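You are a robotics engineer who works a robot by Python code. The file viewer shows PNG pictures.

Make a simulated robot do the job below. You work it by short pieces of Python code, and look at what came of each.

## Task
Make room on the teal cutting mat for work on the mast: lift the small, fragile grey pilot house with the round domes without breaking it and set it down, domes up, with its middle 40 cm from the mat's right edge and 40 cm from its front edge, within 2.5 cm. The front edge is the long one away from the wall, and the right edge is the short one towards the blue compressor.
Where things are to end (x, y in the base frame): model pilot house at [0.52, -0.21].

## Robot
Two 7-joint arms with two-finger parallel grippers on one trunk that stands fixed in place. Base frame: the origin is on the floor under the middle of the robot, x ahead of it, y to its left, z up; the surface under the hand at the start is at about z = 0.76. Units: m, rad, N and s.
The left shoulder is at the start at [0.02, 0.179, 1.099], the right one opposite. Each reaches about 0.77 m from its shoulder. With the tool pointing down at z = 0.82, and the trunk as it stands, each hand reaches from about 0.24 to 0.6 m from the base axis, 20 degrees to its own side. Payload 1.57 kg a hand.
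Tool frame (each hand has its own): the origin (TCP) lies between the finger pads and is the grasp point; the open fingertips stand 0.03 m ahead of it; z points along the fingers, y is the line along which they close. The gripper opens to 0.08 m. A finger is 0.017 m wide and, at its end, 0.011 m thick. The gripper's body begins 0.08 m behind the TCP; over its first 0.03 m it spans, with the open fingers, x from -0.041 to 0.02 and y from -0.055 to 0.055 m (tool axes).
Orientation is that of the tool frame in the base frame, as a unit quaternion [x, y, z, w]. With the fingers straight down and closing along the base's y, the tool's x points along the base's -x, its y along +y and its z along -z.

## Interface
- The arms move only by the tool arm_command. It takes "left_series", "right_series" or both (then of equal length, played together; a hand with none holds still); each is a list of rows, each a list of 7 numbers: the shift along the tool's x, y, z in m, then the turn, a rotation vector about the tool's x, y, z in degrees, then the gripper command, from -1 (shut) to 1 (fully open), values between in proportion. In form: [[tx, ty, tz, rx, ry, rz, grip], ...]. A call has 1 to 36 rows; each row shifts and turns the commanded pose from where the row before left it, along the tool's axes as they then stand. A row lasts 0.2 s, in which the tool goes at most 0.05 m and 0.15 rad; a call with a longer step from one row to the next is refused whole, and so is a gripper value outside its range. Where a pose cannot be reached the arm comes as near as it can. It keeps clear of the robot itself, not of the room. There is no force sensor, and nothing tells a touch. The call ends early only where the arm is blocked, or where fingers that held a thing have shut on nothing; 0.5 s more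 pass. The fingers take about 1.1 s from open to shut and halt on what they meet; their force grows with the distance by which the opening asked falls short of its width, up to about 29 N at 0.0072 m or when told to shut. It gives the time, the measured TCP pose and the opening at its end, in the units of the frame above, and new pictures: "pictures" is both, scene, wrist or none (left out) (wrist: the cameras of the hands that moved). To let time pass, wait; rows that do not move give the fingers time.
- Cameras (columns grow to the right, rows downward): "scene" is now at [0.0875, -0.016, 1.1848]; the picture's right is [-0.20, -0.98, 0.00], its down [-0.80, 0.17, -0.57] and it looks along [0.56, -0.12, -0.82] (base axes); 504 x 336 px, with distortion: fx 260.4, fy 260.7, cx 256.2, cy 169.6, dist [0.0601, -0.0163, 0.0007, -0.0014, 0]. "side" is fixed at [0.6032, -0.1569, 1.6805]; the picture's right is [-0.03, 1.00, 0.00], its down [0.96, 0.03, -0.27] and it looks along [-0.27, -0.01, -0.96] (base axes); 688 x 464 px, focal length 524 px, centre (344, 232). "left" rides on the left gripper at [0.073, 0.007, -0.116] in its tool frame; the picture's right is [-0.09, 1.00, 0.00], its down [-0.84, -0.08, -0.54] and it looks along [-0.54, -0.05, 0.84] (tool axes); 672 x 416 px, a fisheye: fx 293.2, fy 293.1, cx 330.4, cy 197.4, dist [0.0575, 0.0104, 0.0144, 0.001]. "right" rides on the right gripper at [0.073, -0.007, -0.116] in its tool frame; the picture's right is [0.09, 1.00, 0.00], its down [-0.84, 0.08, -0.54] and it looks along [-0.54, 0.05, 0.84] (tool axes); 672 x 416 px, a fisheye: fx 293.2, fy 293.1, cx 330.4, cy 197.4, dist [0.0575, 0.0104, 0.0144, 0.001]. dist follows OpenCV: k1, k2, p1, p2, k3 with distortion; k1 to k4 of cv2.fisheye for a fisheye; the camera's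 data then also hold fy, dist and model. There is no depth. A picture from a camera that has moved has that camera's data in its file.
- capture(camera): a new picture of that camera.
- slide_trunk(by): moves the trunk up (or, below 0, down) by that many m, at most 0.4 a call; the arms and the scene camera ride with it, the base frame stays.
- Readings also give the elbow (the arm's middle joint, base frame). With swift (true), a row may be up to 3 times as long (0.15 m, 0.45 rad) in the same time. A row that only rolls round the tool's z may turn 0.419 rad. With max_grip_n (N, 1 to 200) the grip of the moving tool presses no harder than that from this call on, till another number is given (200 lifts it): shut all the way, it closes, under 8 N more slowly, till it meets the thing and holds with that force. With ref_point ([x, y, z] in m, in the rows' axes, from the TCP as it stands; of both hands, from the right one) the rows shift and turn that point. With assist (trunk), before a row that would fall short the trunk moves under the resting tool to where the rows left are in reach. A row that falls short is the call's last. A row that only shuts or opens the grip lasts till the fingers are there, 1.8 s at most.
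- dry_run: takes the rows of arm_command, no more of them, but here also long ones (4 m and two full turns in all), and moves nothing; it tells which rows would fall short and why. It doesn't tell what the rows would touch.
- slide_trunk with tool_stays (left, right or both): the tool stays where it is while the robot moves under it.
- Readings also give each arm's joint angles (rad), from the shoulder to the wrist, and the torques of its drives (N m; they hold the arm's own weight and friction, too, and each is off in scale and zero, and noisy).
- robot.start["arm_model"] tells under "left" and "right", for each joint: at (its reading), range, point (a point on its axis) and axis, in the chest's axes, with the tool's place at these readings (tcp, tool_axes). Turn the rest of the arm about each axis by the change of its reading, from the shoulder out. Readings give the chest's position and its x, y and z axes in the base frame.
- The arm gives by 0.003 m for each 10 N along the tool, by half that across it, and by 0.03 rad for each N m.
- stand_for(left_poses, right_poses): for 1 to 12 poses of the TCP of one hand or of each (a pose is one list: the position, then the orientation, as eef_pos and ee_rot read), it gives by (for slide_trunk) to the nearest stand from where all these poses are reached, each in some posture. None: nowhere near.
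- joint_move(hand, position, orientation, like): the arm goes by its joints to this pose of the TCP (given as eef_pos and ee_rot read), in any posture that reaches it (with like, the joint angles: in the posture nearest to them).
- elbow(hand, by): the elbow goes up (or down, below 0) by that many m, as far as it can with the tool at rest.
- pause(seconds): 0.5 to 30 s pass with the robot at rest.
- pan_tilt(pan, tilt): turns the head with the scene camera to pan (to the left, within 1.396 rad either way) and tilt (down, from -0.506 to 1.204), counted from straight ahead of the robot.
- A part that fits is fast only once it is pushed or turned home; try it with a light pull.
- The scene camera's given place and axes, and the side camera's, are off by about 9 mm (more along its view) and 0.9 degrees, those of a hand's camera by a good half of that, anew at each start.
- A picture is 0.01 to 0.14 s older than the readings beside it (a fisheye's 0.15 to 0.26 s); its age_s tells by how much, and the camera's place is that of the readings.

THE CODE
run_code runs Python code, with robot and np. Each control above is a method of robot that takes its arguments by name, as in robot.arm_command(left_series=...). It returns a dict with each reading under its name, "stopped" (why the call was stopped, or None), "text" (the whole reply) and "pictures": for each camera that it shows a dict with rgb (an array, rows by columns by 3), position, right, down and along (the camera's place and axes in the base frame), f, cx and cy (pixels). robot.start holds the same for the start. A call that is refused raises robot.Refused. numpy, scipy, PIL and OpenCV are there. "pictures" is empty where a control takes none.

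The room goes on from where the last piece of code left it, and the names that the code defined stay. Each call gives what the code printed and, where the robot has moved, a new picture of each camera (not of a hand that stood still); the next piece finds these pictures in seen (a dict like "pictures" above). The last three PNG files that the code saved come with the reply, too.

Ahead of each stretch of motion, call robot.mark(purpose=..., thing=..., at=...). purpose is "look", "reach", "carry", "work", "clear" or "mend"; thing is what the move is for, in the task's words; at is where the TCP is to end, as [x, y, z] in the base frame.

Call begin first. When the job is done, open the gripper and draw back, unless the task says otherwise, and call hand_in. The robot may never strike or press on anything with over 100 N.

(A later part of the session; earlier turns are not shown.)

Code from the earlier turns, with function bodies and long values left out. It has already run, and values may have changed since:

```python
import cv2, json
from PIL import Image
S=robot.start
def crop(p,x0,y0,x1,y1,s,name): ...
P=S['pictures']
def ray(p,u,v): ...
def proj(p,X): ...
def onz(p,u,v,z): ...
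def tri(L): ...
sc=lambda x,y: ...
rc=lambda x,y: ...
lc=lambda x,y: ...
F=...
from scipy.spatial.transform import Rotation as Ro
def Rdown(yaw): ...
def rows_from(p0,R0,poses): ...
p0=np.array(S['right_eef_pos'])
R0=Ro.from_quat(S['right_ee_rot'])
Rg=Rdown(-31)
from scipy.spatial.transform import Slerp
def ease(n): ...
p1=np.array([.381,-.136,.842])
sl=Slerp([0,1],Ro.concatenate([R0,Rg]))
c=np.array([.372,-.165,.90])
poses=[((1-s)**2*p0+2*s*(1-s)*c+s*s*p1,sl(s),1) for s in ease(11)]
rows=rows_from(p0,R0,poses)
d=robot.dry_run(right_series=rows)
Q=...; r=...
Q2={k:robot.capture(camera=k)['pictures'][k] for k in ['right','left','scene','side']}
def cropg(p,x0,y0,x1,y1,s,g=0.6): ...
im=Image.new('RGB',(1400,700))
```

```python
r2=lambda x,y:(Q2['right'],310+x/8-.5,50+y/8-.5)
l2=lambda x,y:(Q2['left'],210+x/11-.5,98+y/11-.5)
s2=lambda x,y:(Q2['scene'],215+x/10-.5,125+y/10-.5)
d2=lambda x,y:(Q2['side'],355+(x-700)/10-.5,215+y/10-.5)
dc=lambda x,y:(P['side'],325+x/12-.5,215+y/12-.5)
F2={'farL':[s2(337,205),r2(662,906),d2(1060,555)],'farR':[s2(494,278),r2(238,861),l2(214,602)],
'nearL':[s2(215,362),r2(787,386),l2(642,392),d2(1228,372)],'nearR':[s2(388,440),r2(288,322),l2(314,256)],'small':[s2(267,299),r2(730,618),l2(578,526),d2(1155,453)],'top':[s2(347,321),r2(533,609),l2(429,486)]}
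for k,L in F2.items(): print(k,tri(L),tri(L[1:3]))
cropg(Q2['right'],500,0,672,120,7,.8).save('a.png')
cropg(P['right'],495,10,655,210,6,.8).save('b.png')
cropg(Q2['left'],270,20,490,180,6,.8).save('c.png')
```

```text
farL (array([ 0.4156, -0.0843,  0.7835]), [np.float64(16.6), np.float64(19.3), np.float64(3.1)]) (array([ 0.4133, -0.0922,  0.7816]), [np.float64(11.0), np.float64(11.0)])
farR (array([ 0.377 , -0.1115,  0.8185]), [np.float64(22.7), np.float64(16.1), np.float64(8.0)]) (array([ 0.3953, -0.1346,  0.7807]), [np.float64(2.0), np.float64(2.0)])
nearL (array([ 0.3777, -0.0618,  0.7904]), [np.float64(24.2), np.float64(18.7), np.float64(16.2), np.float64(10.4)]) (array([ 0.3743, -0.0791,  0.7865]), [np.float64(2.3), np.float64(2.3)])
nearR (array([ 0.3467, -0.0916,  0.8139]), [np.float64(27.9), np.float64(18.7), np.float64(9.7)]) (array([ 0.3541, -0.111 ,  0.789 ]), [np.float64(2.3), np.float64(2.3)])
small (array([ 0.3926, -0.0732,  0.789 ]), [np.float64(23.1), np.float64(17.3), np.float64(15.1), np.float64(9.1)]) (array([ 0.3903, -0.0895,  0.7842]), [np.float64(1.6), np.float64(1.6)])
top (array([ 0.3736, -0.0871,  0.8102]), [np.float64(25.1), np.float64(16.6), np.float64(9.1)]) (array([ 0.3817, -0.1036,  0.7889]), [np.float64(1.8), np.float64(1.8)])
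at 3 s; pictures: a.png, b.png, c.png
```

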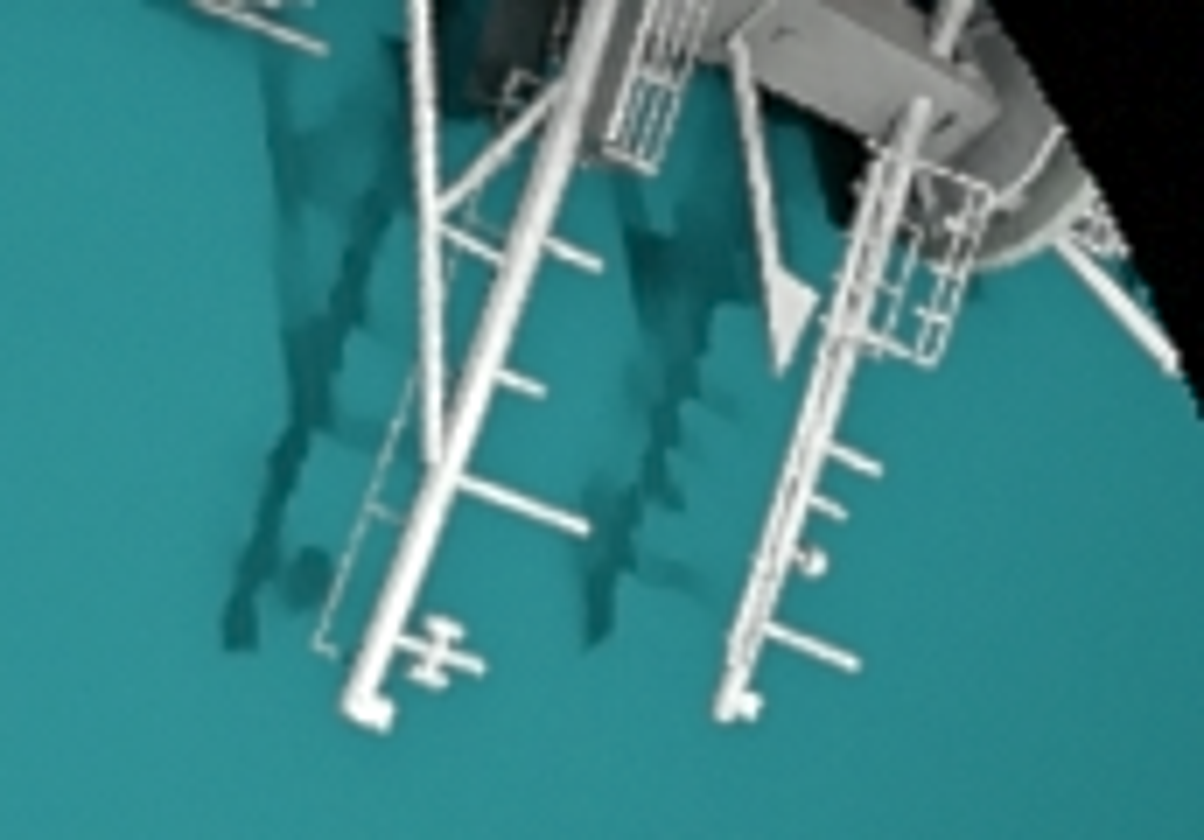

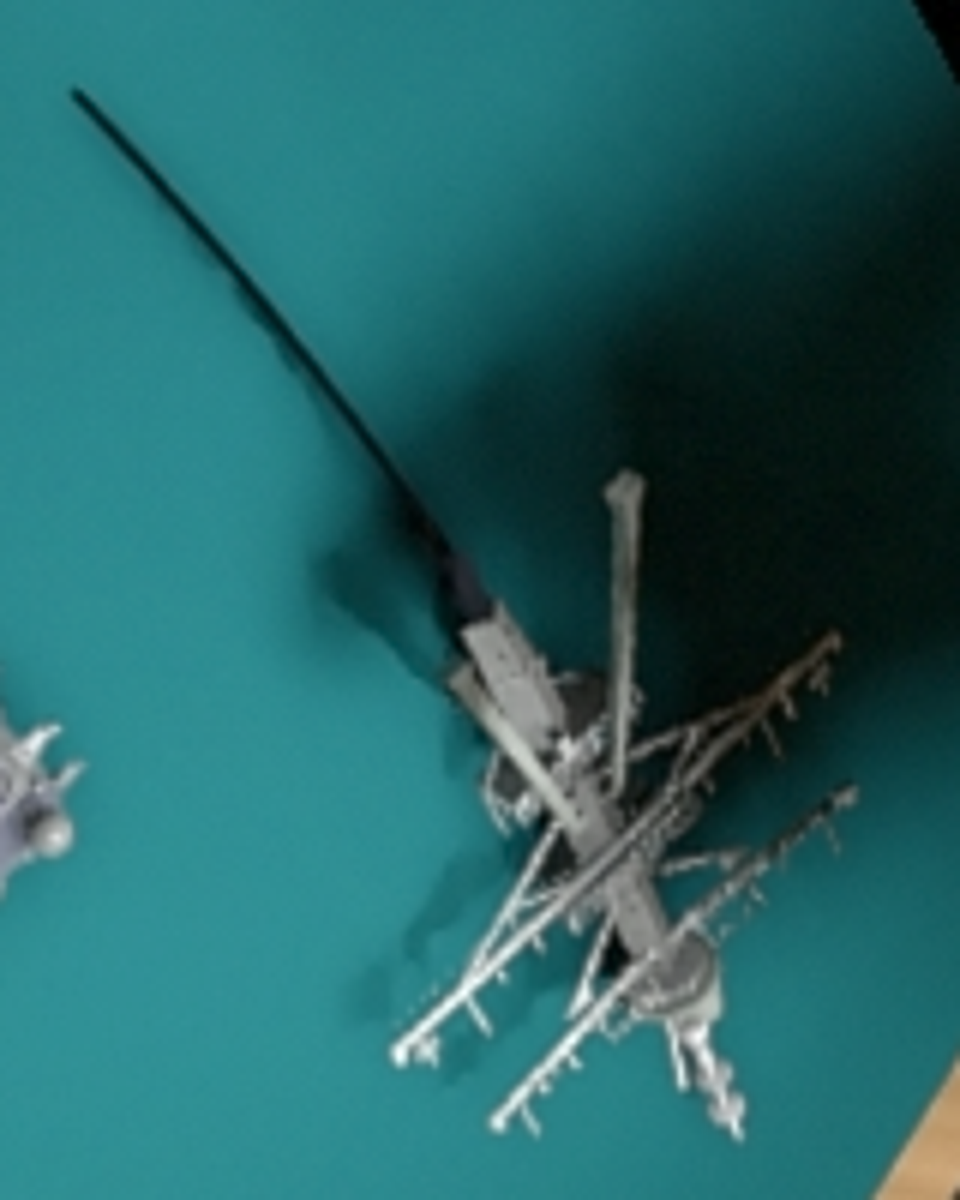

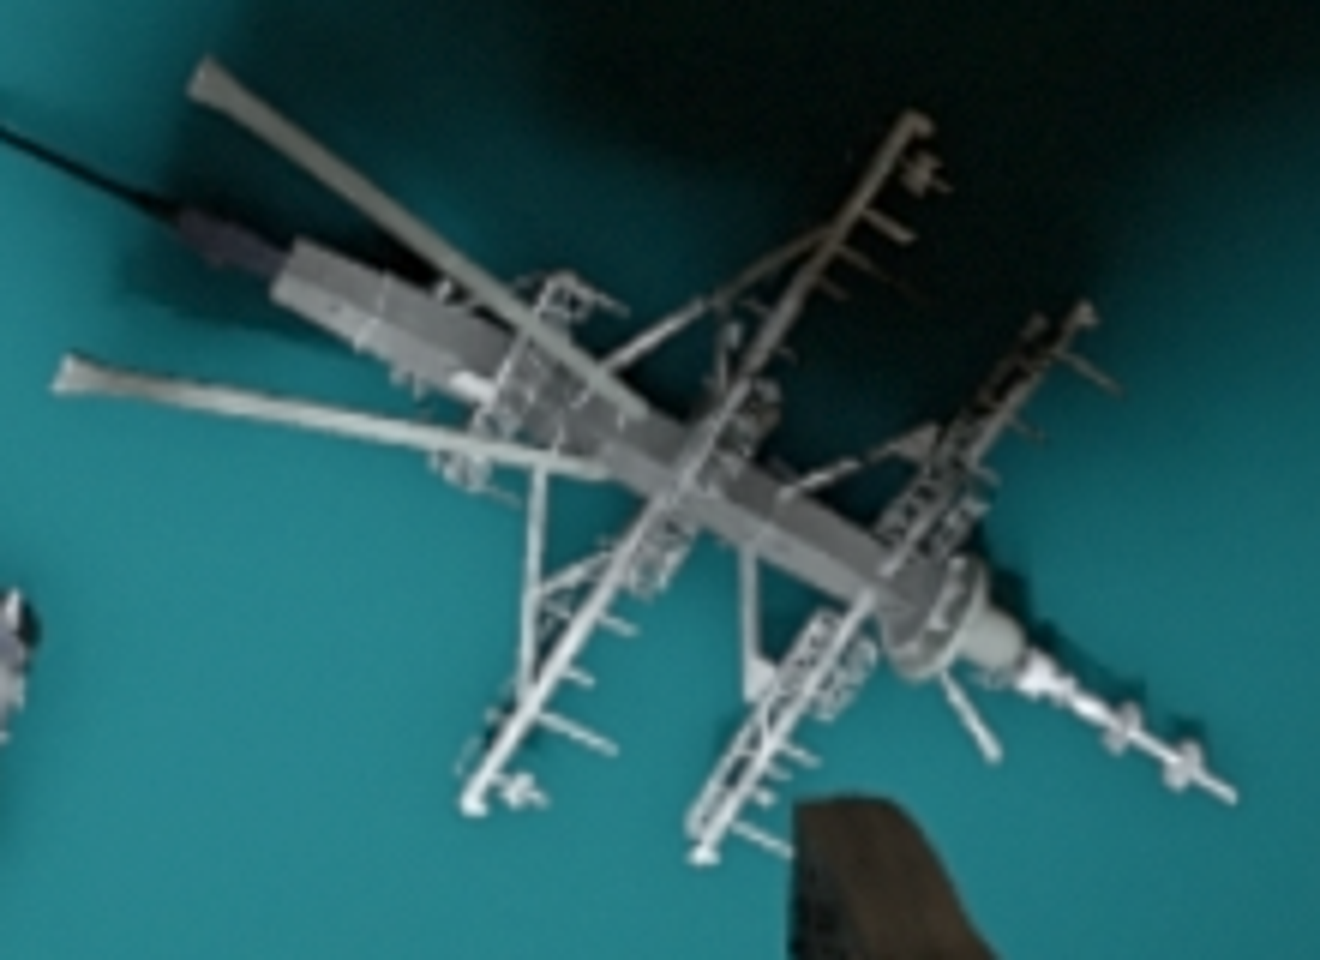

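```python
print({k:Q2[k]['age_s'] for k in Q2})
r=robot.pause(seconds=1.0);print(r['clock'],r['right_eef_pos'],r['right_ee_rot'])
Q3={k:robot.capture(camera=k)['pictures'][k] for k in ['right','left','scene','side']}
print({k:Q3[k]['age_s'] for k in Q3})
cropg(Q3['right'],340,40,470,190,8).save('a.png')
cropg(Q3['left'],225,98,305,178,11).save('b.png')
im=Image.new('RGB',(1400,700));im.paste(cropg(Q3['scene'],215,125,285,195,10),(0,0));im.paste(cropg(Q3['side'],355,215,425,285,10),(700,0));im.save('c.png')
```

```text
{'right': 0.223, 'left': 0.22, 'scene': 0.047, 'side': 0.036}
3.7 [0.3816, -0.1355, 0.8421] [0.266, 0.964, 0.0, 0.002]
{'right': 0.227, 'left': 0.223, 'scene': 0.017, 'side': 0.039}
at 4 s; pictures: scene, side, a.png, b.png, c.png
```

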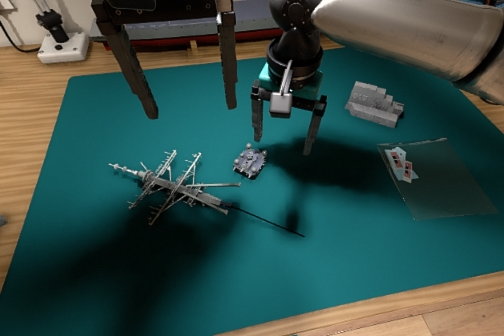

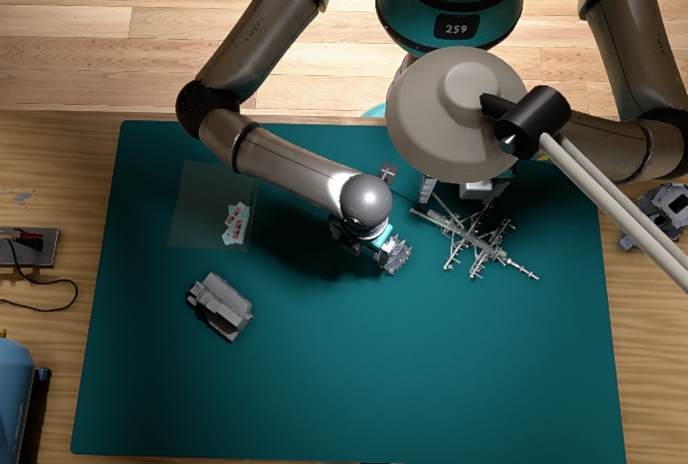

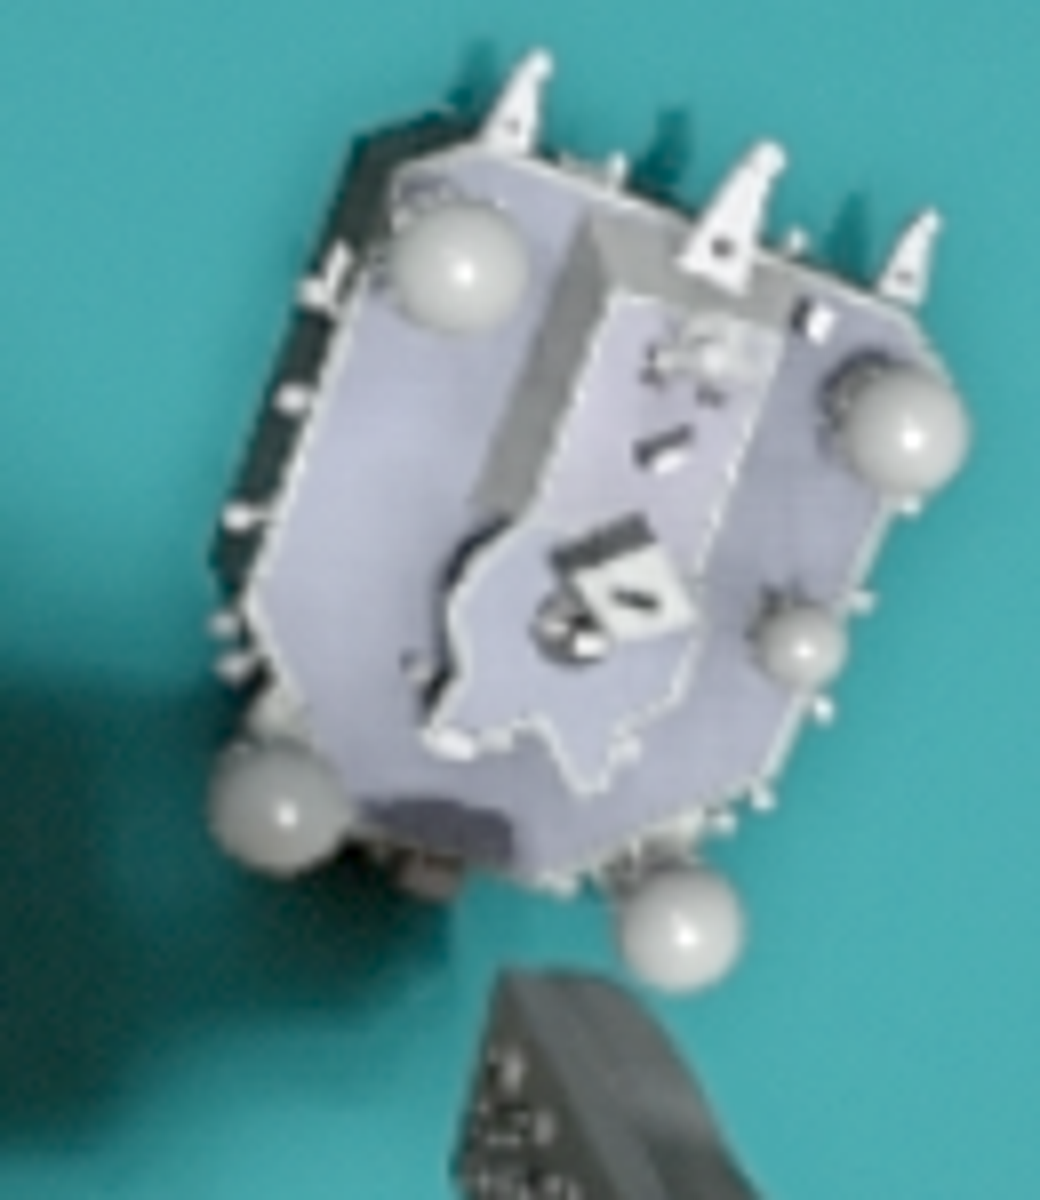

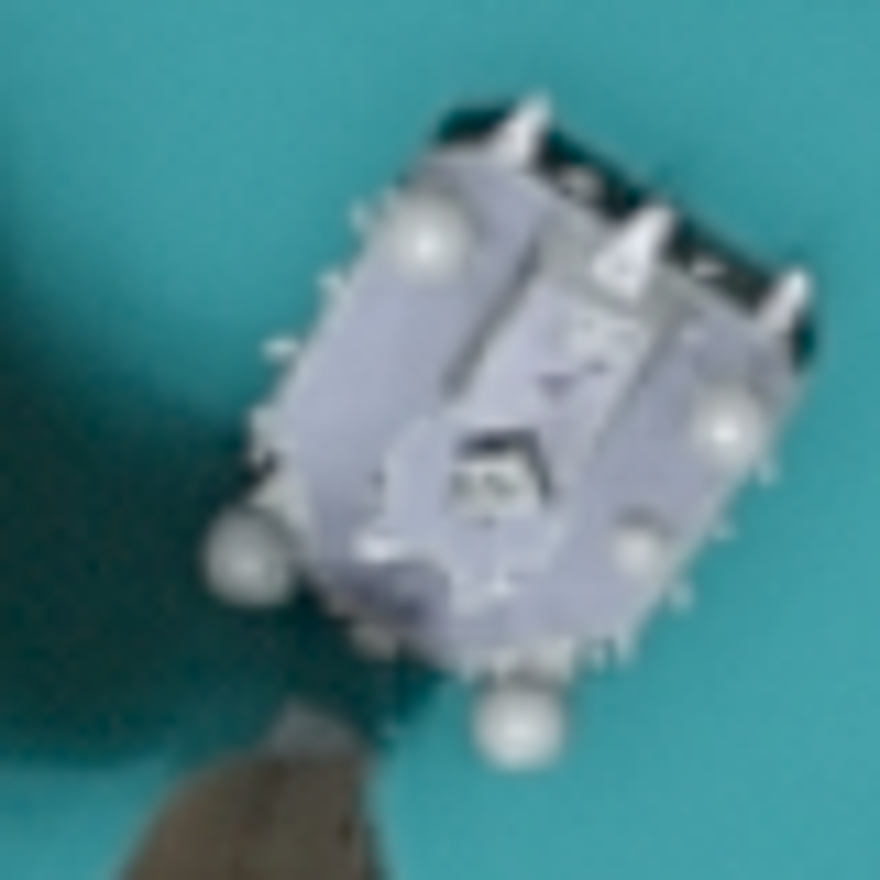

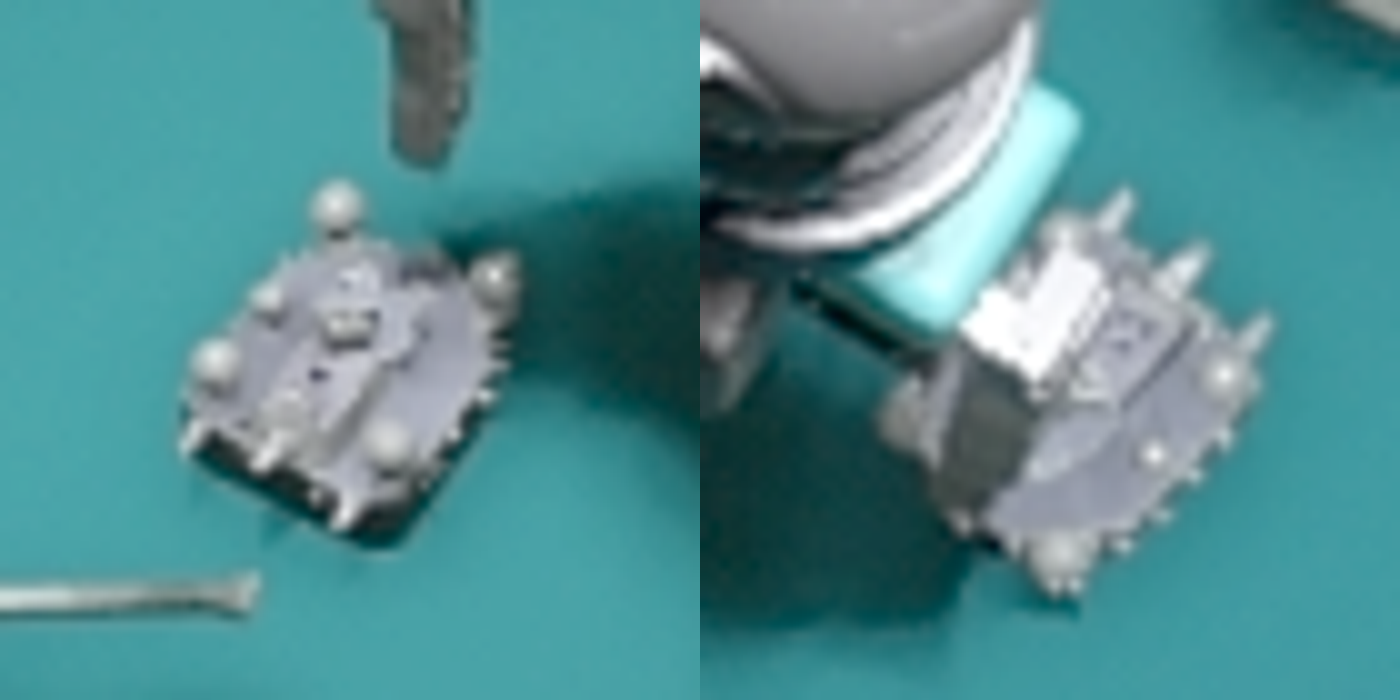

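```python
from scipy.optimize import least_squares
r3=lambda x,y:(Q3['right'],340+x/8-.5,40+y/8-.5)
l3=lambda x,y:(Q3['left'],225+x/11-.5,98+y/11-.5)
F3={'farL':[s2(337,205),r3(681,931),l3(519,727),d2(1060,555)],'farR':[s2(494,278),r3(279,808),l3(248,556)],
'nearL':[s2(215,362),r3(905,431),l3(727,430),d2(1226,372)],'nearR':[s2(388,440),r3(459,268),l3(426,237)],'small':[s2(267,299),r3(801,646),l3(640,546),d2(1155,453)],'top':[s2(347,321),r3(635,598),l3(494,483)],
'spR':[r3(540,64),l3(537,104),d2(1125,195)],'spM':[r3(767,158),l3(662,216),d2(1198,252)],'spL':[r3(928,222),l3(800,278),d2(1265,320)]}
for k,L in F3.items(): print(k,tri(L),tri([l for l in L if l[0].get('model')=='fisheye']))
F1={k:list(v) for k,v in F.items()}
F1['farL'].append(dc(449,616));F1['farR'].append(dc(243,488));F1['nearL'].append(dc(610,368));F1['nearR'].append(dc(394,237));F1['small'].append(dc(537,478))
ma=lambda x,y:(Q2['right'],500+x/7-.5,y/7-.5)
mb=lambda x,y:(P['right'],495+x/6-.5,10+y/6-.5)
mc=lambda x,y:(Q2['left'],270+x/6-.5,20+y/6-.5)
M={'y1':[ma(365,708),mb(402,1052),mc(473,803)],'y2':[ma(735,708),mb(498,1122),mc(704,854)],'p1':[ma(588,528),mb(490,1031),mc(614,749)],
'leg1':[mb(461,676),mc(66,376),(Q2['scene'],240,184)],'leg2':[mb(626,484),mc(206,80)],'y3':[mb(833,640),mc(916,122)],'y4':[mb(848,795),mc(1085,312)],'tip':[mb(741,1139),mc(1235,799),(P['side'],538.5,278.5),(P['scene'],108.5,164)],
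'wire':[mb(73,91),(Q2['left'],100+393/4-.5,48/4-.5),(P['side'],360,174.5),(P['scene'],304,236)]}
for k,L in M.items(): print(k,tri(L))
names={}
for D in (P,Q,Q2,Q3):
    for k,p in D.items(): names[id(p)]=k
cams=['right','left','scene','side']
def corr(p,e):
    A=np.stack([p['right'],p['down'],p['along']],1)
    B=A@Ro.from_rotvec(e[3:]).as_matrix()
    q=dict(p);q['position']=p['position']+A@e[:3];q['right'],q['down'],q['along']=B.T
    return q
pr=np.array(r['right_eef_pos']);Rr=Ro.from_quat(r['right_ee_rot'])
for sy in(-1,1):
  for sx in (1,-1):
    print(sy,sx,proj(Q3['right'],pr+Rr.apply([sx*.0085,sy*.04,.03])),proj(Q3['left'],np.array(r['left_eef_pos'])+Rdown(0).apply([sx*.0085,sy*.04,.03])))
print([ (170+x/4-.5,60+y/4-.5) for x,y in [(322,352),(328,455),(928,407),(906,508)]])
cropg(P['right'],210,130,440,210,6,.5).save('a.png')
cropg(P['left'],210,130,440,210,6,.5).save('b.png')
```

```text
farL (array([ 0.4159, -0.0782,  0.7867]), [np.float64(10.3), np.float64(3.9), np.float64(3.7), np.float64(3.5)]) (array([ 0.4151, -0.0816,  0.7863]), [np.float64(1.4), np.float64(1.4)])
farR (array([ 0.3891, -0.1026,  0.7925]), [np.float64(9.0), np.float64(6.0), np.float64(3.5)]) (array([ 0.3916, -0.1086,  0.785 ]), [np.float64(1.4), np.float64(1.4)])
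nearL (array([ 0.3825, -0.0489,  0.7871]), [np.float64(10.8), np.float64(3.9), np.float64(4.3), np.float64(3.9)]) (array([ 0.3811, -0.0526,  0.7889]), [np.float64(2.0), np.float64(2.0)])
nearR (array([ 0.3568, -0.0757,  0.7907]), [np.float64(9.4), np.float64(5.6), np.float64(4.5)]) (array([ 0.3562, -0.0806,  0.7901]), [np.float64(1.7), np.float64(1.7)])
small (array([ 0.3968, -0.0612,  0.7847]), [np.float64(10.8), np.float64(3.8), np.float64(3.8), np.float64(3.8)]) (array([ 0.3954, -0.0647,  0.7853]), [np.float64(1.3), np.float64(1.3)])
top (array([ 0.3846, -0.0729,  0.7919]), [np.float64(8.9), np.float64(4.7), np.float64(4.8)]) (array([ 0.3834, -0.0774,  0.7929]), [np.float64(1.4), np.float64(1.4)])
spR (array([ 0.347 , -0.0689,  0.7784]), [np.float64(2.2), np.float64(1.4), np.float64(1.0)]) (array([ 0.3459, -0.0684,  0.7825]), [np.float64(1.5), np.float64(1.5)])
spM (array([ 0.3588, -0.0564,  0.7845]), [np.float64(2.3), np.float64(1.6), np.float64(1.1)]) (array([ 0.3576, -0.0562,  0.788 ]), [np.float64(1.7), np.float64(1.7)])
spL (array([ 0.3693, -0.0439,  0.7784]), [np.float64(2.1), np.float64(1.3), np.float64(1.0)]) (array([ 0.3681, -0.0438,  0.7817]), [np.float64(1.5), np.float64(1.5)])
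y1 (array([0.409 , 0.0129, 0.7909]), [np.float64(2.1), np.float64(1.2), np.float64(1.1)])
y2 (array([0.4239, 0.0584, 0.7921]), [np.float64(2.4), np.float64(1.7), np.float64(0.8)])
p1 (array([0.4001, 0.041 , 0.7903]), [np.float64(2.7), np.float64(1.8), np.float64(1.1)])
leg1 (array([ 0.3148, -0.0432,  0.8139]), [np.float64(2.2), np.float64(6.5), np.float64(7.6)])
leg2 (array([ 0.2686, -0.0209,  0.8137]), [np.float64(1.6), np.float64(1.6)])
y3 (array([0.2853, 0.0991, 0.7871]), [np.float64(0.1), np.float64(0.1)])
y4 (array([0.3201, 0.1315, 0.7884]), [np.float64(0.2), np.float64(0.2)])
tip (array([0.4242, 0.1814, 0.783 ]), [np.float64(4.1), np.float64(4.3), np.float64(5.7), np.float64(12.5)])
wire (array([ 0.2266, -0.1366,  0.7579]), [np.float64(2.3), np.float64(6.5), np.float64(1.3), np.float64(9.1)])
-1 1 [[258.907  145.5934]] [[258.9611 155.965 ]]
-1 -1 [[259.5795 172.8632]] [[264.9669 182.0435]]
1 1 [[402.8822 158.1192]] [[402.1856 143.7331]]
1 -1 [[396.7246 184.202 ]] [[401.4785 170.94  ]]
[(250.0, 147.5), (251.5, 173.25), (401.5, 161.25), (396.0, 186.5)]
at 4 s; pictures: a.png, b.png
```

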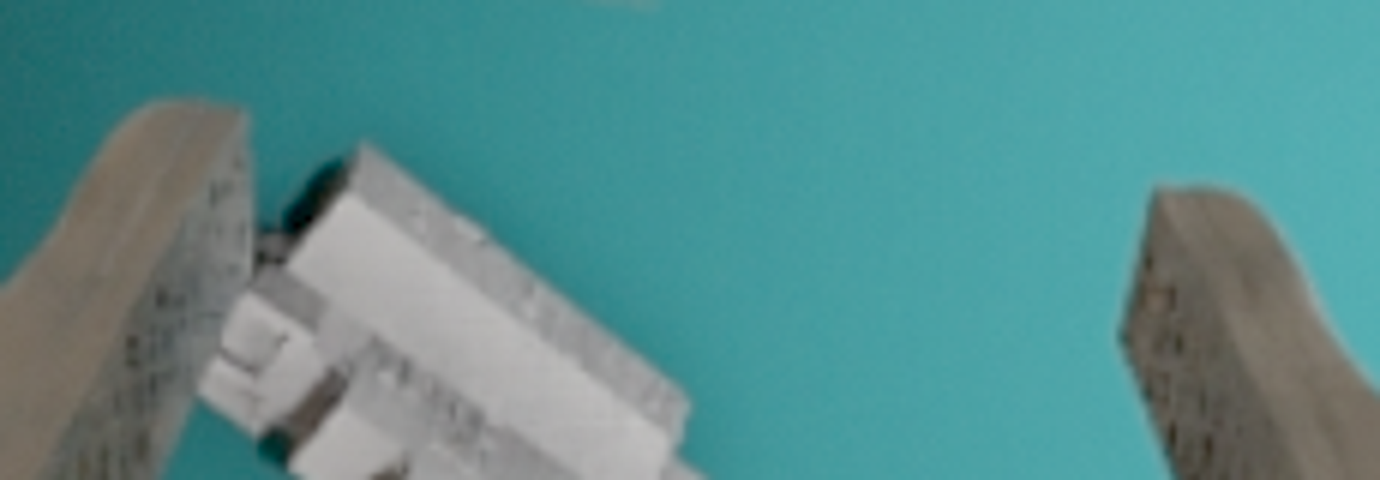

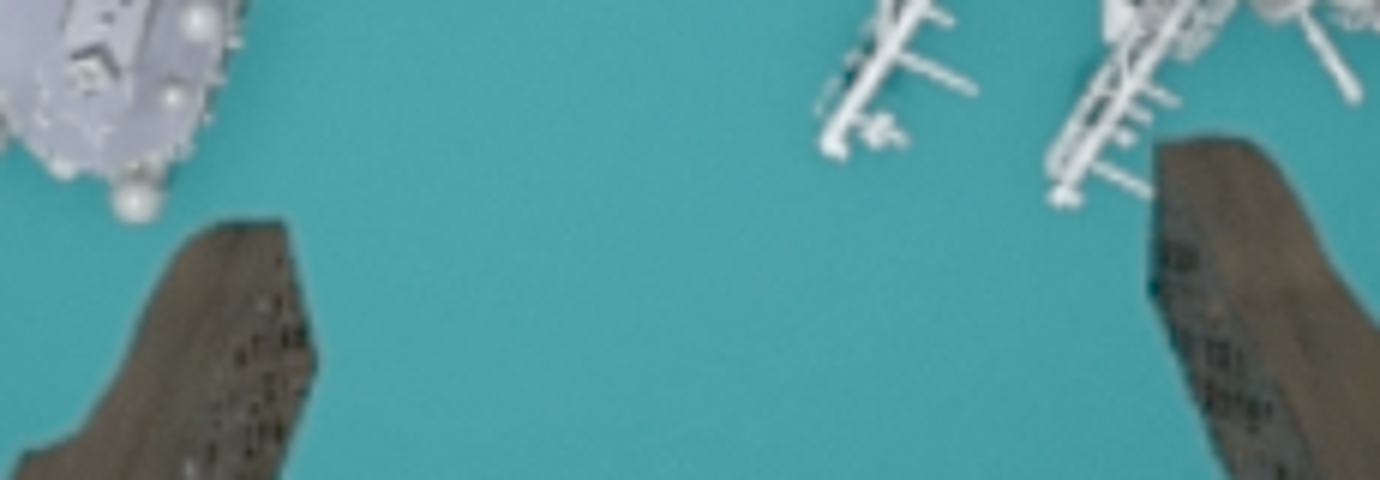

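```python
tipsR=[((1,-1),(246,110)),((-1,-1),(253,272)),((1,1),(1155,188)),((-1,1),(1118,335))]
tipsL=[((1,-1),(286,221)),((-1,-1),(318,365)),((1,1),(1155,143)),((-1,1),(1148,290))]
k1=list(F1);k3=list(F3);km=[k for k in M]
X3=np.array([tri(F3[k])[0] for k in k3]);Xm=np.array([tri(M[k])[0] for k in km])
pl=np.array(S['left_eef_pos'])
def unpack(x):
    E={c:x[6*i:6*i+6] for i,c in enumerate(cams)};o=24
    g=x[o:o+3];o+=3;T=x[o:o+3];o+=3
    A=x[o:o+3*len(k3)].reshape(-1,3);o+=A.size
    return E,g,T,A,x[o:].reshape(-1,3)
def res(x):
    E,g,T,A,B=unpack(x);out=[]
    def ob(l,X,s): out.extend((proj(corr(l[0],E[names[id(l[0])]]),X)[0]-l[1:])/s)
    for k,X in zip(k3,A):
        for l in F3[k]: ob(l,X,.5)
        if k in F1:
            Y=Ro.from_euler('z',T[2]).apply(X-[.384,-.079,0])+[T[0],T[1],0]
            for l in F1[k]: ob(l,Y,.6)
    for k,X in zip(km,B):
        for l in M[k]: ob(l,X,1.)
    for c,tp,pp,RR in(('right',tipsR,pr,Rr),('left',tipsL,pl,Rdown(0))):
        for (sx,sy),(u,v) in tp: ob((Q3[c],210+u/6-.5,130+v/6-.5),pp+RR.apply([sx*g[0],sy*g[1],g[2]]),1.)
    for c in cams:
        s=.6 if c in('right','left') else 1
        out.extend(E[c][:3]/(.006*s));out.extend(E[c][3:]/(.011*s))
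    out.extend((g-[.0085,.04,.03])/[.001,.001,.001])
    return np.array(out)
x0=np.r_[np.zeros(24),.0085,.04,.03,.381,-.136,.16,X3.ravel(),Xm.ravel()]
so=least_squares(res,x0,x_scale=.01,loss='soft_l1')
E,g,T,A,B=unpack(so.x);print(np.sqrt(np.mean(so.fun**2)),E,g,T)
sd=np.sqrt(np.diag(np.linalg.inv(so.jac.T@so.jac)));print(unpack(sd)[3])
for k,X in zip(k3,A):print(k,X)
for k,X in zip(km,B):print(k,X)
H=dict(zip(k3,A))
ax=(H['farL']+H['farR']-H['nearL']-H['nearR']);la=H['farL']+H['nearL']-H['farR']-H['nearR']
print(np.degrees(np.arctan2(ax[1],ax[0])),np.degrees(np.arctan2(la[1],la[0]))-90,A[:4].mean(0))
C=lambda l:(corr(l[0],E[names[id(l[0])]]),l[1],l[2])
for n,L in {'deck far R':[r3(253,603),l3(280,425)],'deck near R':[r3(396,175),l3(425,160)],'base nearR':[r3(357,140),l3(443,122),s2(400,540)],'base nearR2':[r3(440,108),l3(500,102),s2(360,548)],
 'matFR':[(P['side'],70.5,454),(P['scene'],411,39),(P['left'],101,301)],'matFL':[(P['right'],574,303),(P['scene'],70,77)]}.items(): print(n,tri([C(l) for l in L]))
cropg(P['right'],265,35,345,125,8,.9).save('a.png')
cropg(Q3['right'],40,150,130,245,8,.7).save('b.png')
im=Image.new('RGB',(1400,700));im.paste(cropg(P['left'],50,92,120,162,10,.8),(0,0));im.paste(cropg(P['side'],200,190,270,260,10,.8),(700,0));im.save('c.png')
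```

```text
0.4421837291493915 {'right': array([ 0.0004, -0.001 ,  0.006 ,  0.0036,  0.0122,  0.0001]), 'left': array([-0.0003, -0.0066, -0.0003, -0.011 ,  0.0065,  0.0026]), 'scene': array([ 0.009 ,  0.0001,  0.007 , -0.0044,  0.0067, -0.0054]), 'side': array([ 0.    ,  0.0005, -0.0045,  0.0011,  0.0013,  0.0031])} [0.0079 0.0404 0.0296] [ 0.378  -0.1347  0.1677]
[[0.0012 0.0006 0.0026]
 [0.0011 0.0006 0.0026]
 [0.0011 0.0007 0.0026]
 [0.001  0.0006 0.0025]
 [0.0011 0.0007 0.0026]
 [0.0011 0.0007 0.0026]
 [0.0011 0.0007 0.0029]
 [0.0011 0.0007 0.0028]
 [0.0011 0.0008 0.0029]]
farL [ 0.4147 -0.0799  0.7834]
farR [ 0.3911 -0.1066  0.7832]
nearL [ 0.3815 -0.0509  0.7836]
nearR [ 0.3571 -0.0792  0.7839]
small [ 0.3957 -0.0632  0.7815]
top [ 0.3843 -0.076   0.7873]
spR [ 0.3469 -0.067   0.7758]
spM [ 0.3585 -0.0546  0.7817]
spL [ 0.369  -0.0421  0.7757]
y1 [0.4078 0.0143 0.7895]
y2 [0.4225 0.06   0.7908]
p1 [0.3988 0.0426 0.7892]
leg1 [ 0.3117 -0.047   0.8155]
leg2 [ 0.2672 -0.0188  0.8127]
y3 [0.2831 0.1003 0.7877]
y4 [0.3174 0.1325 0.7891]
tip [0.4223 0.1793 0.7814]
wire [ 0.2252 -0.1381  0.76  ]
-40.01529066121133 -41.06667270053298 [ 0.3861 -0.0792  0.7835]
deck far R (array([ 0.3785, -0.1022,  0.7747]), [np.float64(0.7), np.float64(0.7)])
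deck near R (array([ 0.3509, -0.0799,  0.7758]), [np.float64(0.2), np.float64(0.2)])
base nearR (array([ 0.3499, -0.08  ,  0.7623]), [np.float64(0.5), np.float64(1.0), np.float64(0.6)])
base nearR2 (array([ 0.3493, -0.0728,  0.7626]), [np.float64(0.2), np.float64(0.9), np.float64(1.1)])
matFR (array([ 0.7306, -0.6049,  0.7609]), [np.float64(3.6), np.float64(10.3), np.float64(7.2)])
matFL (array([0.7158, 0.297 , 0.7718]), [np.float64(1.6), np.float64(1.6)])
at 4 s; pictures: a.png, b.png, c.png
```

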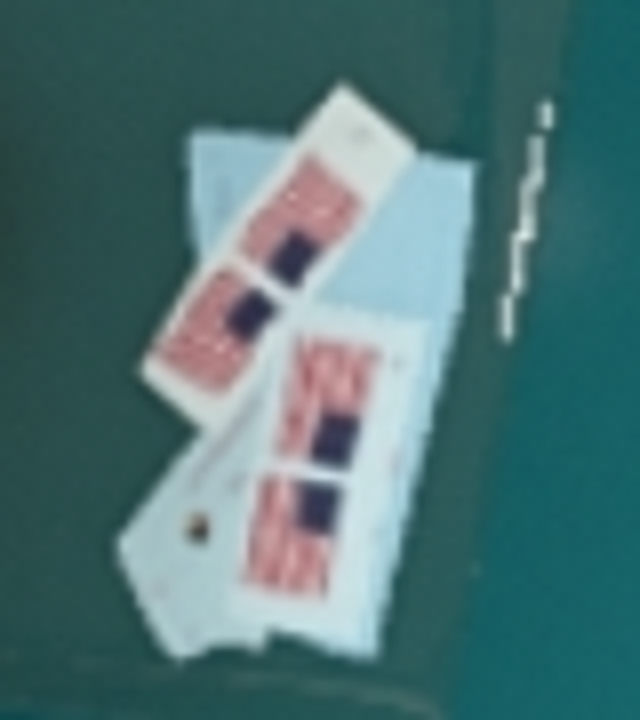

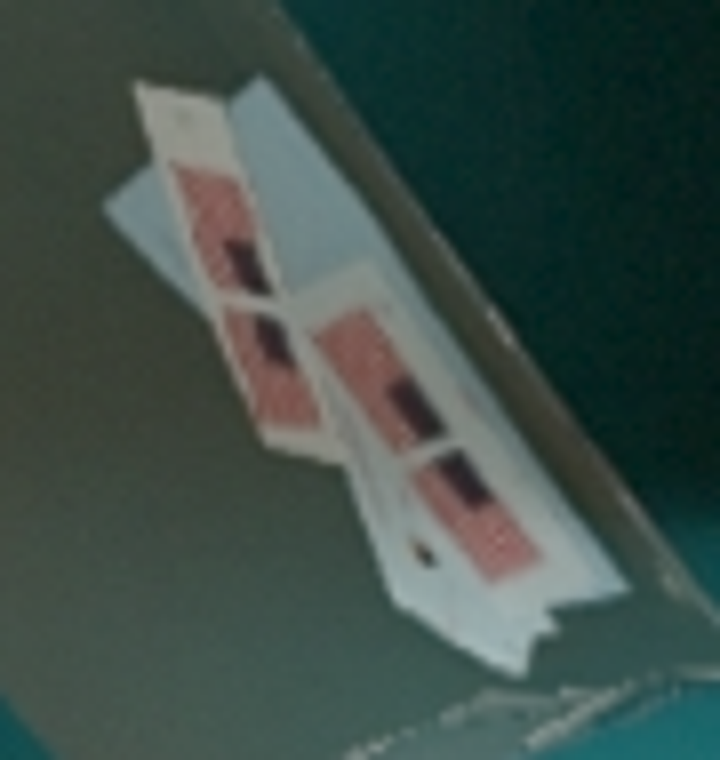

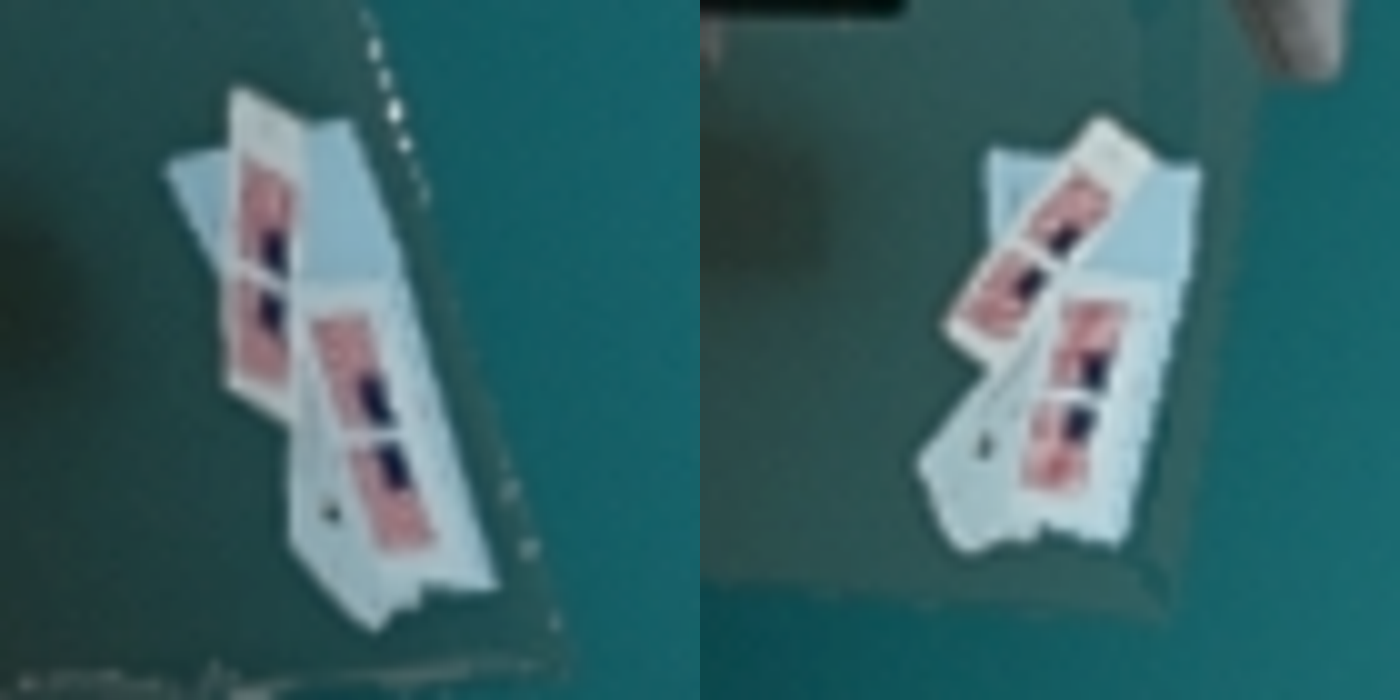

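```python
ea=lambda x,y:(P['right'],265+x/8-.5,35+y/8-.5)
eb=lambda x,y:(Q3['right'],40+x/8-.5,150+y/8-.5)
ec=lambda x,y:(P['left'],50+x/10-.5,92+y/10-.5)
ed=lambda x,y:(P['side'],200+(x-700)/10-.5,190+y/10-.5)
M.update({'d1':[ea(198,527),eb(423,552),ec(332,513),ed(985,445)],'d2':[ea(294,258),eb(246,267),ec(275,250),ed(1063,240)],'d3':[ea(335,439),eb(415,408),ec(376,400),ed(1095,370)],
'd4':[ea(189,130),eb(103,207),ec(163,163),ed(988,149)],'d5':[ea(477,163),eb(262,73),ec(351,119),ed(1201,166)],'d6':[ea(378,659),eb(630,589),ec(500,586),ed(1122,549)]})
km=list(M);Xm=np.array([tri(M[k])[0] for k in km])
x0=np.r_[np.zeros(24),.0085,.04,.03,.381,-.136,.16,X3.ravel(),Xm.ravel()]
so=least_squares(res,x0,x_scale=.01,loss='soft_l1')
E,g,T,A,B=unpack(so.x);print(np.sqrt(np.mean(so.fun**2)),E,g,T)
sd=np.sqrt(np.diag(np.linalg.inv(so.jac.T@so.jac)));print(unpack(sd)[3][0])
for k,X in zip(k3+km,np.r_[A,B]):print(k,X)
H=dict(zip(k3,A))
ax=(H['farL']+H['farR']-H['nearL']-H['nearR']);la=H['farL']+H['nearL']-H['farR']-H['nearR']
print(np.degrees(np.arctan2(ax[1],ax[0])),np.degrees(np.arctan2(la[1],la[0]))-90,A[:4].mean(0))
for n,L in {'deck far R':[r3(253,603),l3(280,425)],'deck near R':[r3(396,175),l3(425,160)],'base nearR':[r3(357,140),l3(443,122),s2(400,540)],'base nearR2':[r3(440,108),l3(500,102),s2(360,548)]}.items(): print(n,tri([C(l) for l in L]))
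# rectified top view in the house's axes
yaw=-40.6;u=np.array([np.cos(np.radians(yaw)),np.sin(np.radians(yaw)),0]);v=np.array([-u[1],u[0],0])
c0=A[:4].mean(0);zd=H['spR'][2]-.0005
def rect(p,c,z,half=.045,n=900):
    t=np.linspace(half,-half,n);U,V=np.meshgrid(t,t,indexing='ij')
    X=np.array([c[0],c[1],z])+U.reshape(-1,1)*u+V.reshape(-1,1)*v
    m=proj(p,X).reshape(n,n,2).astype(np.float32)
    im=cv2.remap(p['rgb'],m[...,0],m[...,1],cv2.INTER_CUBIC)
    for i in range(-4,5):
        q=int(n/2+i*.01/half*n/2);col=(255,0,0) if i==0 else (255,255,0)
        cv2.line(im,(q,0),(q,n),col,1);cv2.line(im,(0,q),(n,q),col,1)
    return Image.fromarray(im)
rect(corr(Q3['right'],E['right']),c0,zd).save('a.png')
rect(corr(Q3['left'],E['left']),c0,zd).save('b.png')
```

```text
0.41074422699117413 {'right': array([ 0.0003, -0.001 ,  0.0067,  0.0043,  0.0127,  0.0008]), 'left': array([ 0.    , -0.0067,  0.    , -0.0113,  0.0047,  0.0024]), 'scene': array([ 0.0091, -0.    ,  0.0073, -0.0045,  0.0071, -0.0055]), 'side': array([ 0.001 ,  0.0003, -0.0061,  0.0007, -0.0003,  0.0019])} [0.0079 0.0403 0.0296] [ 0.378  -0.1348  0.168 ]
[0.0011 0.0006 0.0024]
farL [ 0.4147 -0.0802  0.7833]
farR [ 0.3911 -0.1068  0.7833]
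nearL [ 0.3816 -0.0512  0.7836]
nearR [ 0.3573 -0.0794  0.7839]
small [ 0.3958 -0.0634  0.7815]
top [ 0.3843 -0.0762  0.7873]
spR [ 0.347  -0.0673  0.7759]
spM [ 0.3586 -0.0549  0.7817]
spL [ 0.3691 -0.0424  0.7757]
y1 [0.4079 0.0139 0.7894]
y2 [0.4226 0.0596 0.7907]
p1 [0.3989 0.0422 0.789 ]
leg1 [ 0.3119 -0.0472  0.8153]
leg2 [ 0.2674 -0.019   0.8125]
y3 [0.2833 0.0999 0.7878]
y4 [0.3176 0.132  0.7892]
tip [0.4223 0.1789 0.7814]
wire [ 0.2253 -0.1383  0.7601]
d1 [ 0.3516 -0.3769  0.7615]
d2 [ 0.3116 -0.3657  0.7618]
d3 [ 0.3367 -0.3581  0.7619]
d4 [ 0.2948 -0.3813  0.7612]
d5 [ 0.2964 -0.3417  0.7612]
d6 [ 0.3692 -0.3499  0.7615]
-40.04824951501257 -41.14465045706462 [ 0.3862 -0.0794  0.7835]
deck far R (array([ 0.3784, -0.1023,  0.7751]), [np.float64(0.7), np.float64(0.7)])
deck near R (array([ 0.351 , -0.0801,  0.7759]), [np.float64(0.2), np.float64(0.2)])
base nearR (array([ 0.35  , -0.0802,  0.7624]), [np.float64(0.4), np.float64(1.0), np.float64(0.6)])
base nearR2 (array([ 0.3494, -0.073 ,  0.7626]), [np.float64(0.3), np.float64(1.0), np.float64(1.1)])
at 4 s; pictures: a.png, b.png
```

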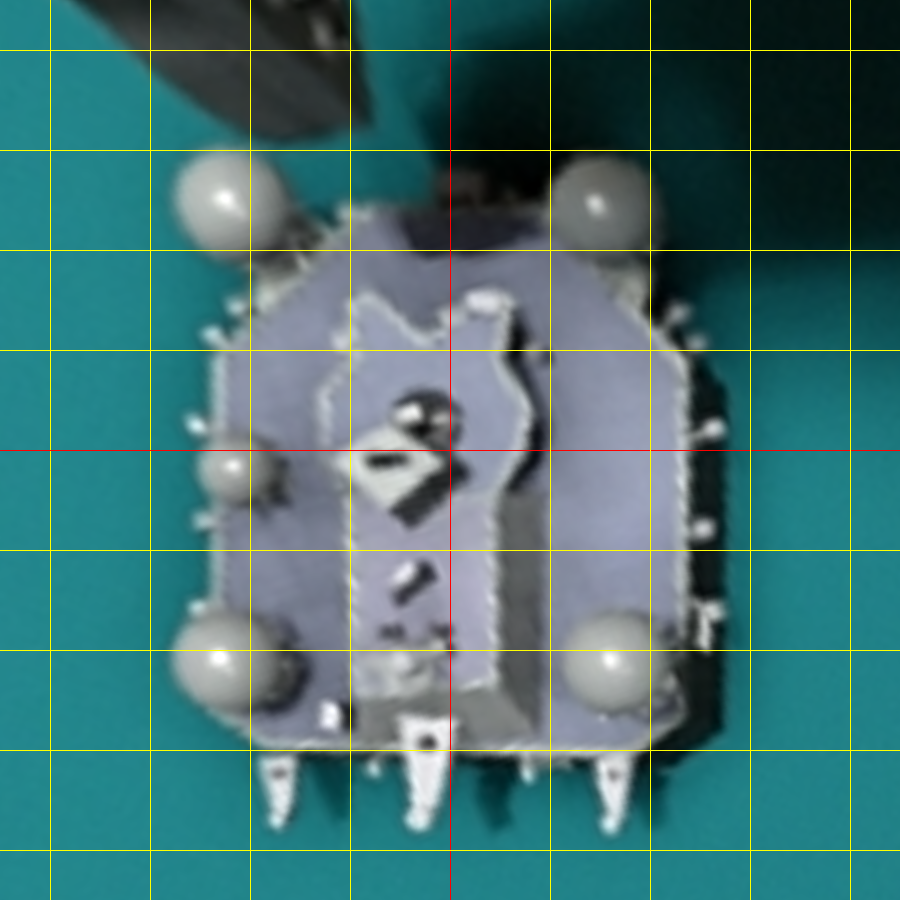

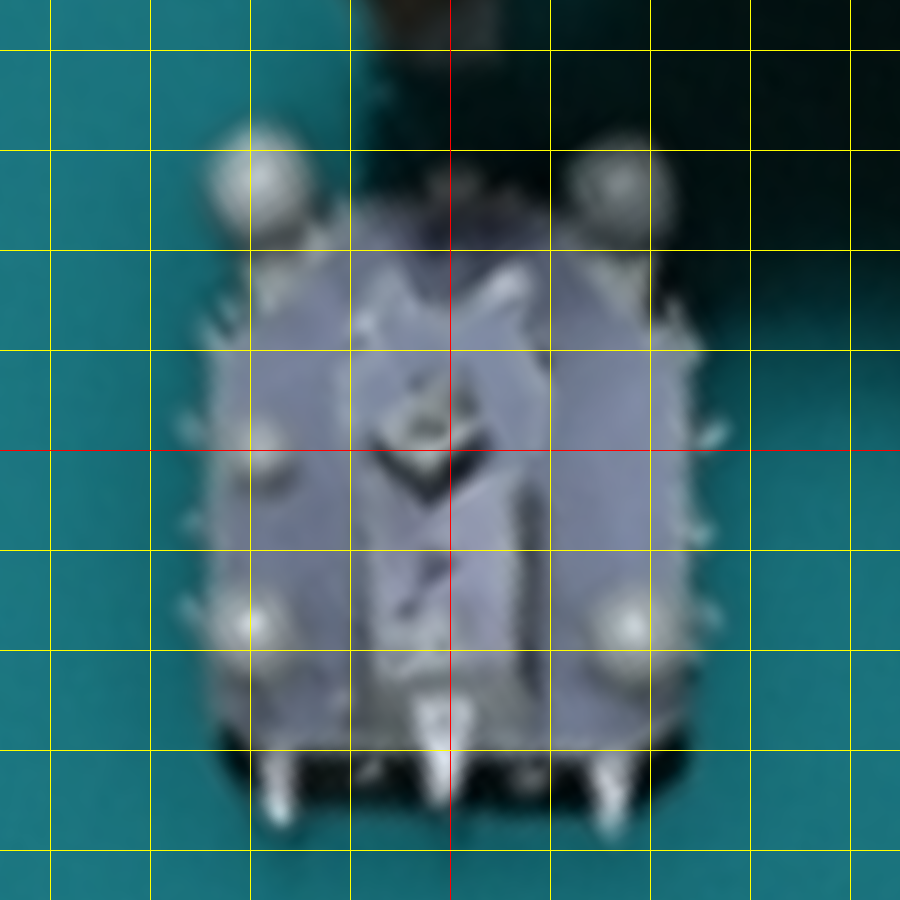

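```python
G=c0-.006*u; Rg=Rdown(-40.6)
pr=np.array(r['right_eef_pos']);Rr=Ro.from_quat(r['right_ee_rot'])
pl_=np.array(r['left_eef_pos']);Rl=Ro.from_quat(r['left_ee_rot'])
sL=np.r_[ease(5),1,1,1];sR=np.r_[0,ease(7)]
p2=np.array([G[0],G[1],.832]);sl=Slerp([0,1],Ro.concatenate([Rr,Rg]))
rr=rows_from(pr,Rr,[(pr+(p2-pr)*[s,s,s**3],sl(s),1) for s in sR])
lr=rows_from(pl_,Rl,[(pl_+s*np.array([0,.10,-.005]),Rl,1) for s in sL])
d=robot.dry_run(right_series=rr,left_series=lr);print(d['text'])
if 'every row' in d['text']:
    robot.mark(purpose="reach",thing="model pilot house",at=[float(G[0]),float(G[1]),.7945])
    r=robot.arm_command(right_series=rr,left_series=lr);print(r['text'])
    Q4={k:robot.capture(camera=k)['pictures'][k] for k in ['right','left','scene','side']}
    rect(corr(Q4['right'],E['right']),c0,zd).save('a.png')
    rect(corr(Q4['scene'],E['scene']),c0,zd).save('b.png')
```

```text
every row is in reach
clock: 5.7
left_eef_pos: [0.3387, 0.099, 0.9854]
left_ee_rot: [0.0, 1.0, 0.0, 0.0]
left_gripper_width: 0.0801
left_joint angles: [1.66, 0.705, -1.328, 2.035, 1.77, -1.808, 1.361]
left_joint torques: [10.85, -1.45, 5.34, -1.34, 0.05, -0.06, -0.06]
left_elbow: [0.2579, 0.3469, 1.1249]
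right_eef_pos: [0.3813, -0.0747, 0.8327]
right_ee_rot: [0.348, 0.937, -0.001, -0.001]
right_gripper_width: 0.0799
right_joint angles: [1.171, 0.572, -1.262, 1.859, 1.274, -1.744, 1.922]
right_joint torques: [15.01, 1.12, 7.22, 0.87, -0.1, -0.16, 0.05]
right_elbow: [0.2606, -0.3139, 1.0056]
left joints allow a turn about the tool's z of: [4.363, -1.571]
right joints allow a turn about the tool's z of: [1.222, -4.887]
trunk travel left (down, up): [-0.152, 0.418]
chest position: [0.0004, -0.0003, 1.0983]
chest axes: [[1.0, 0.0, 0.0], [0.0, 1.0, 0.0], [0.0, 0.0, 1.0]]
head pan, tilt: [-0.204, 0.963]
at 6 s; pictures: scene, right, left, side, a.png, b.png
```

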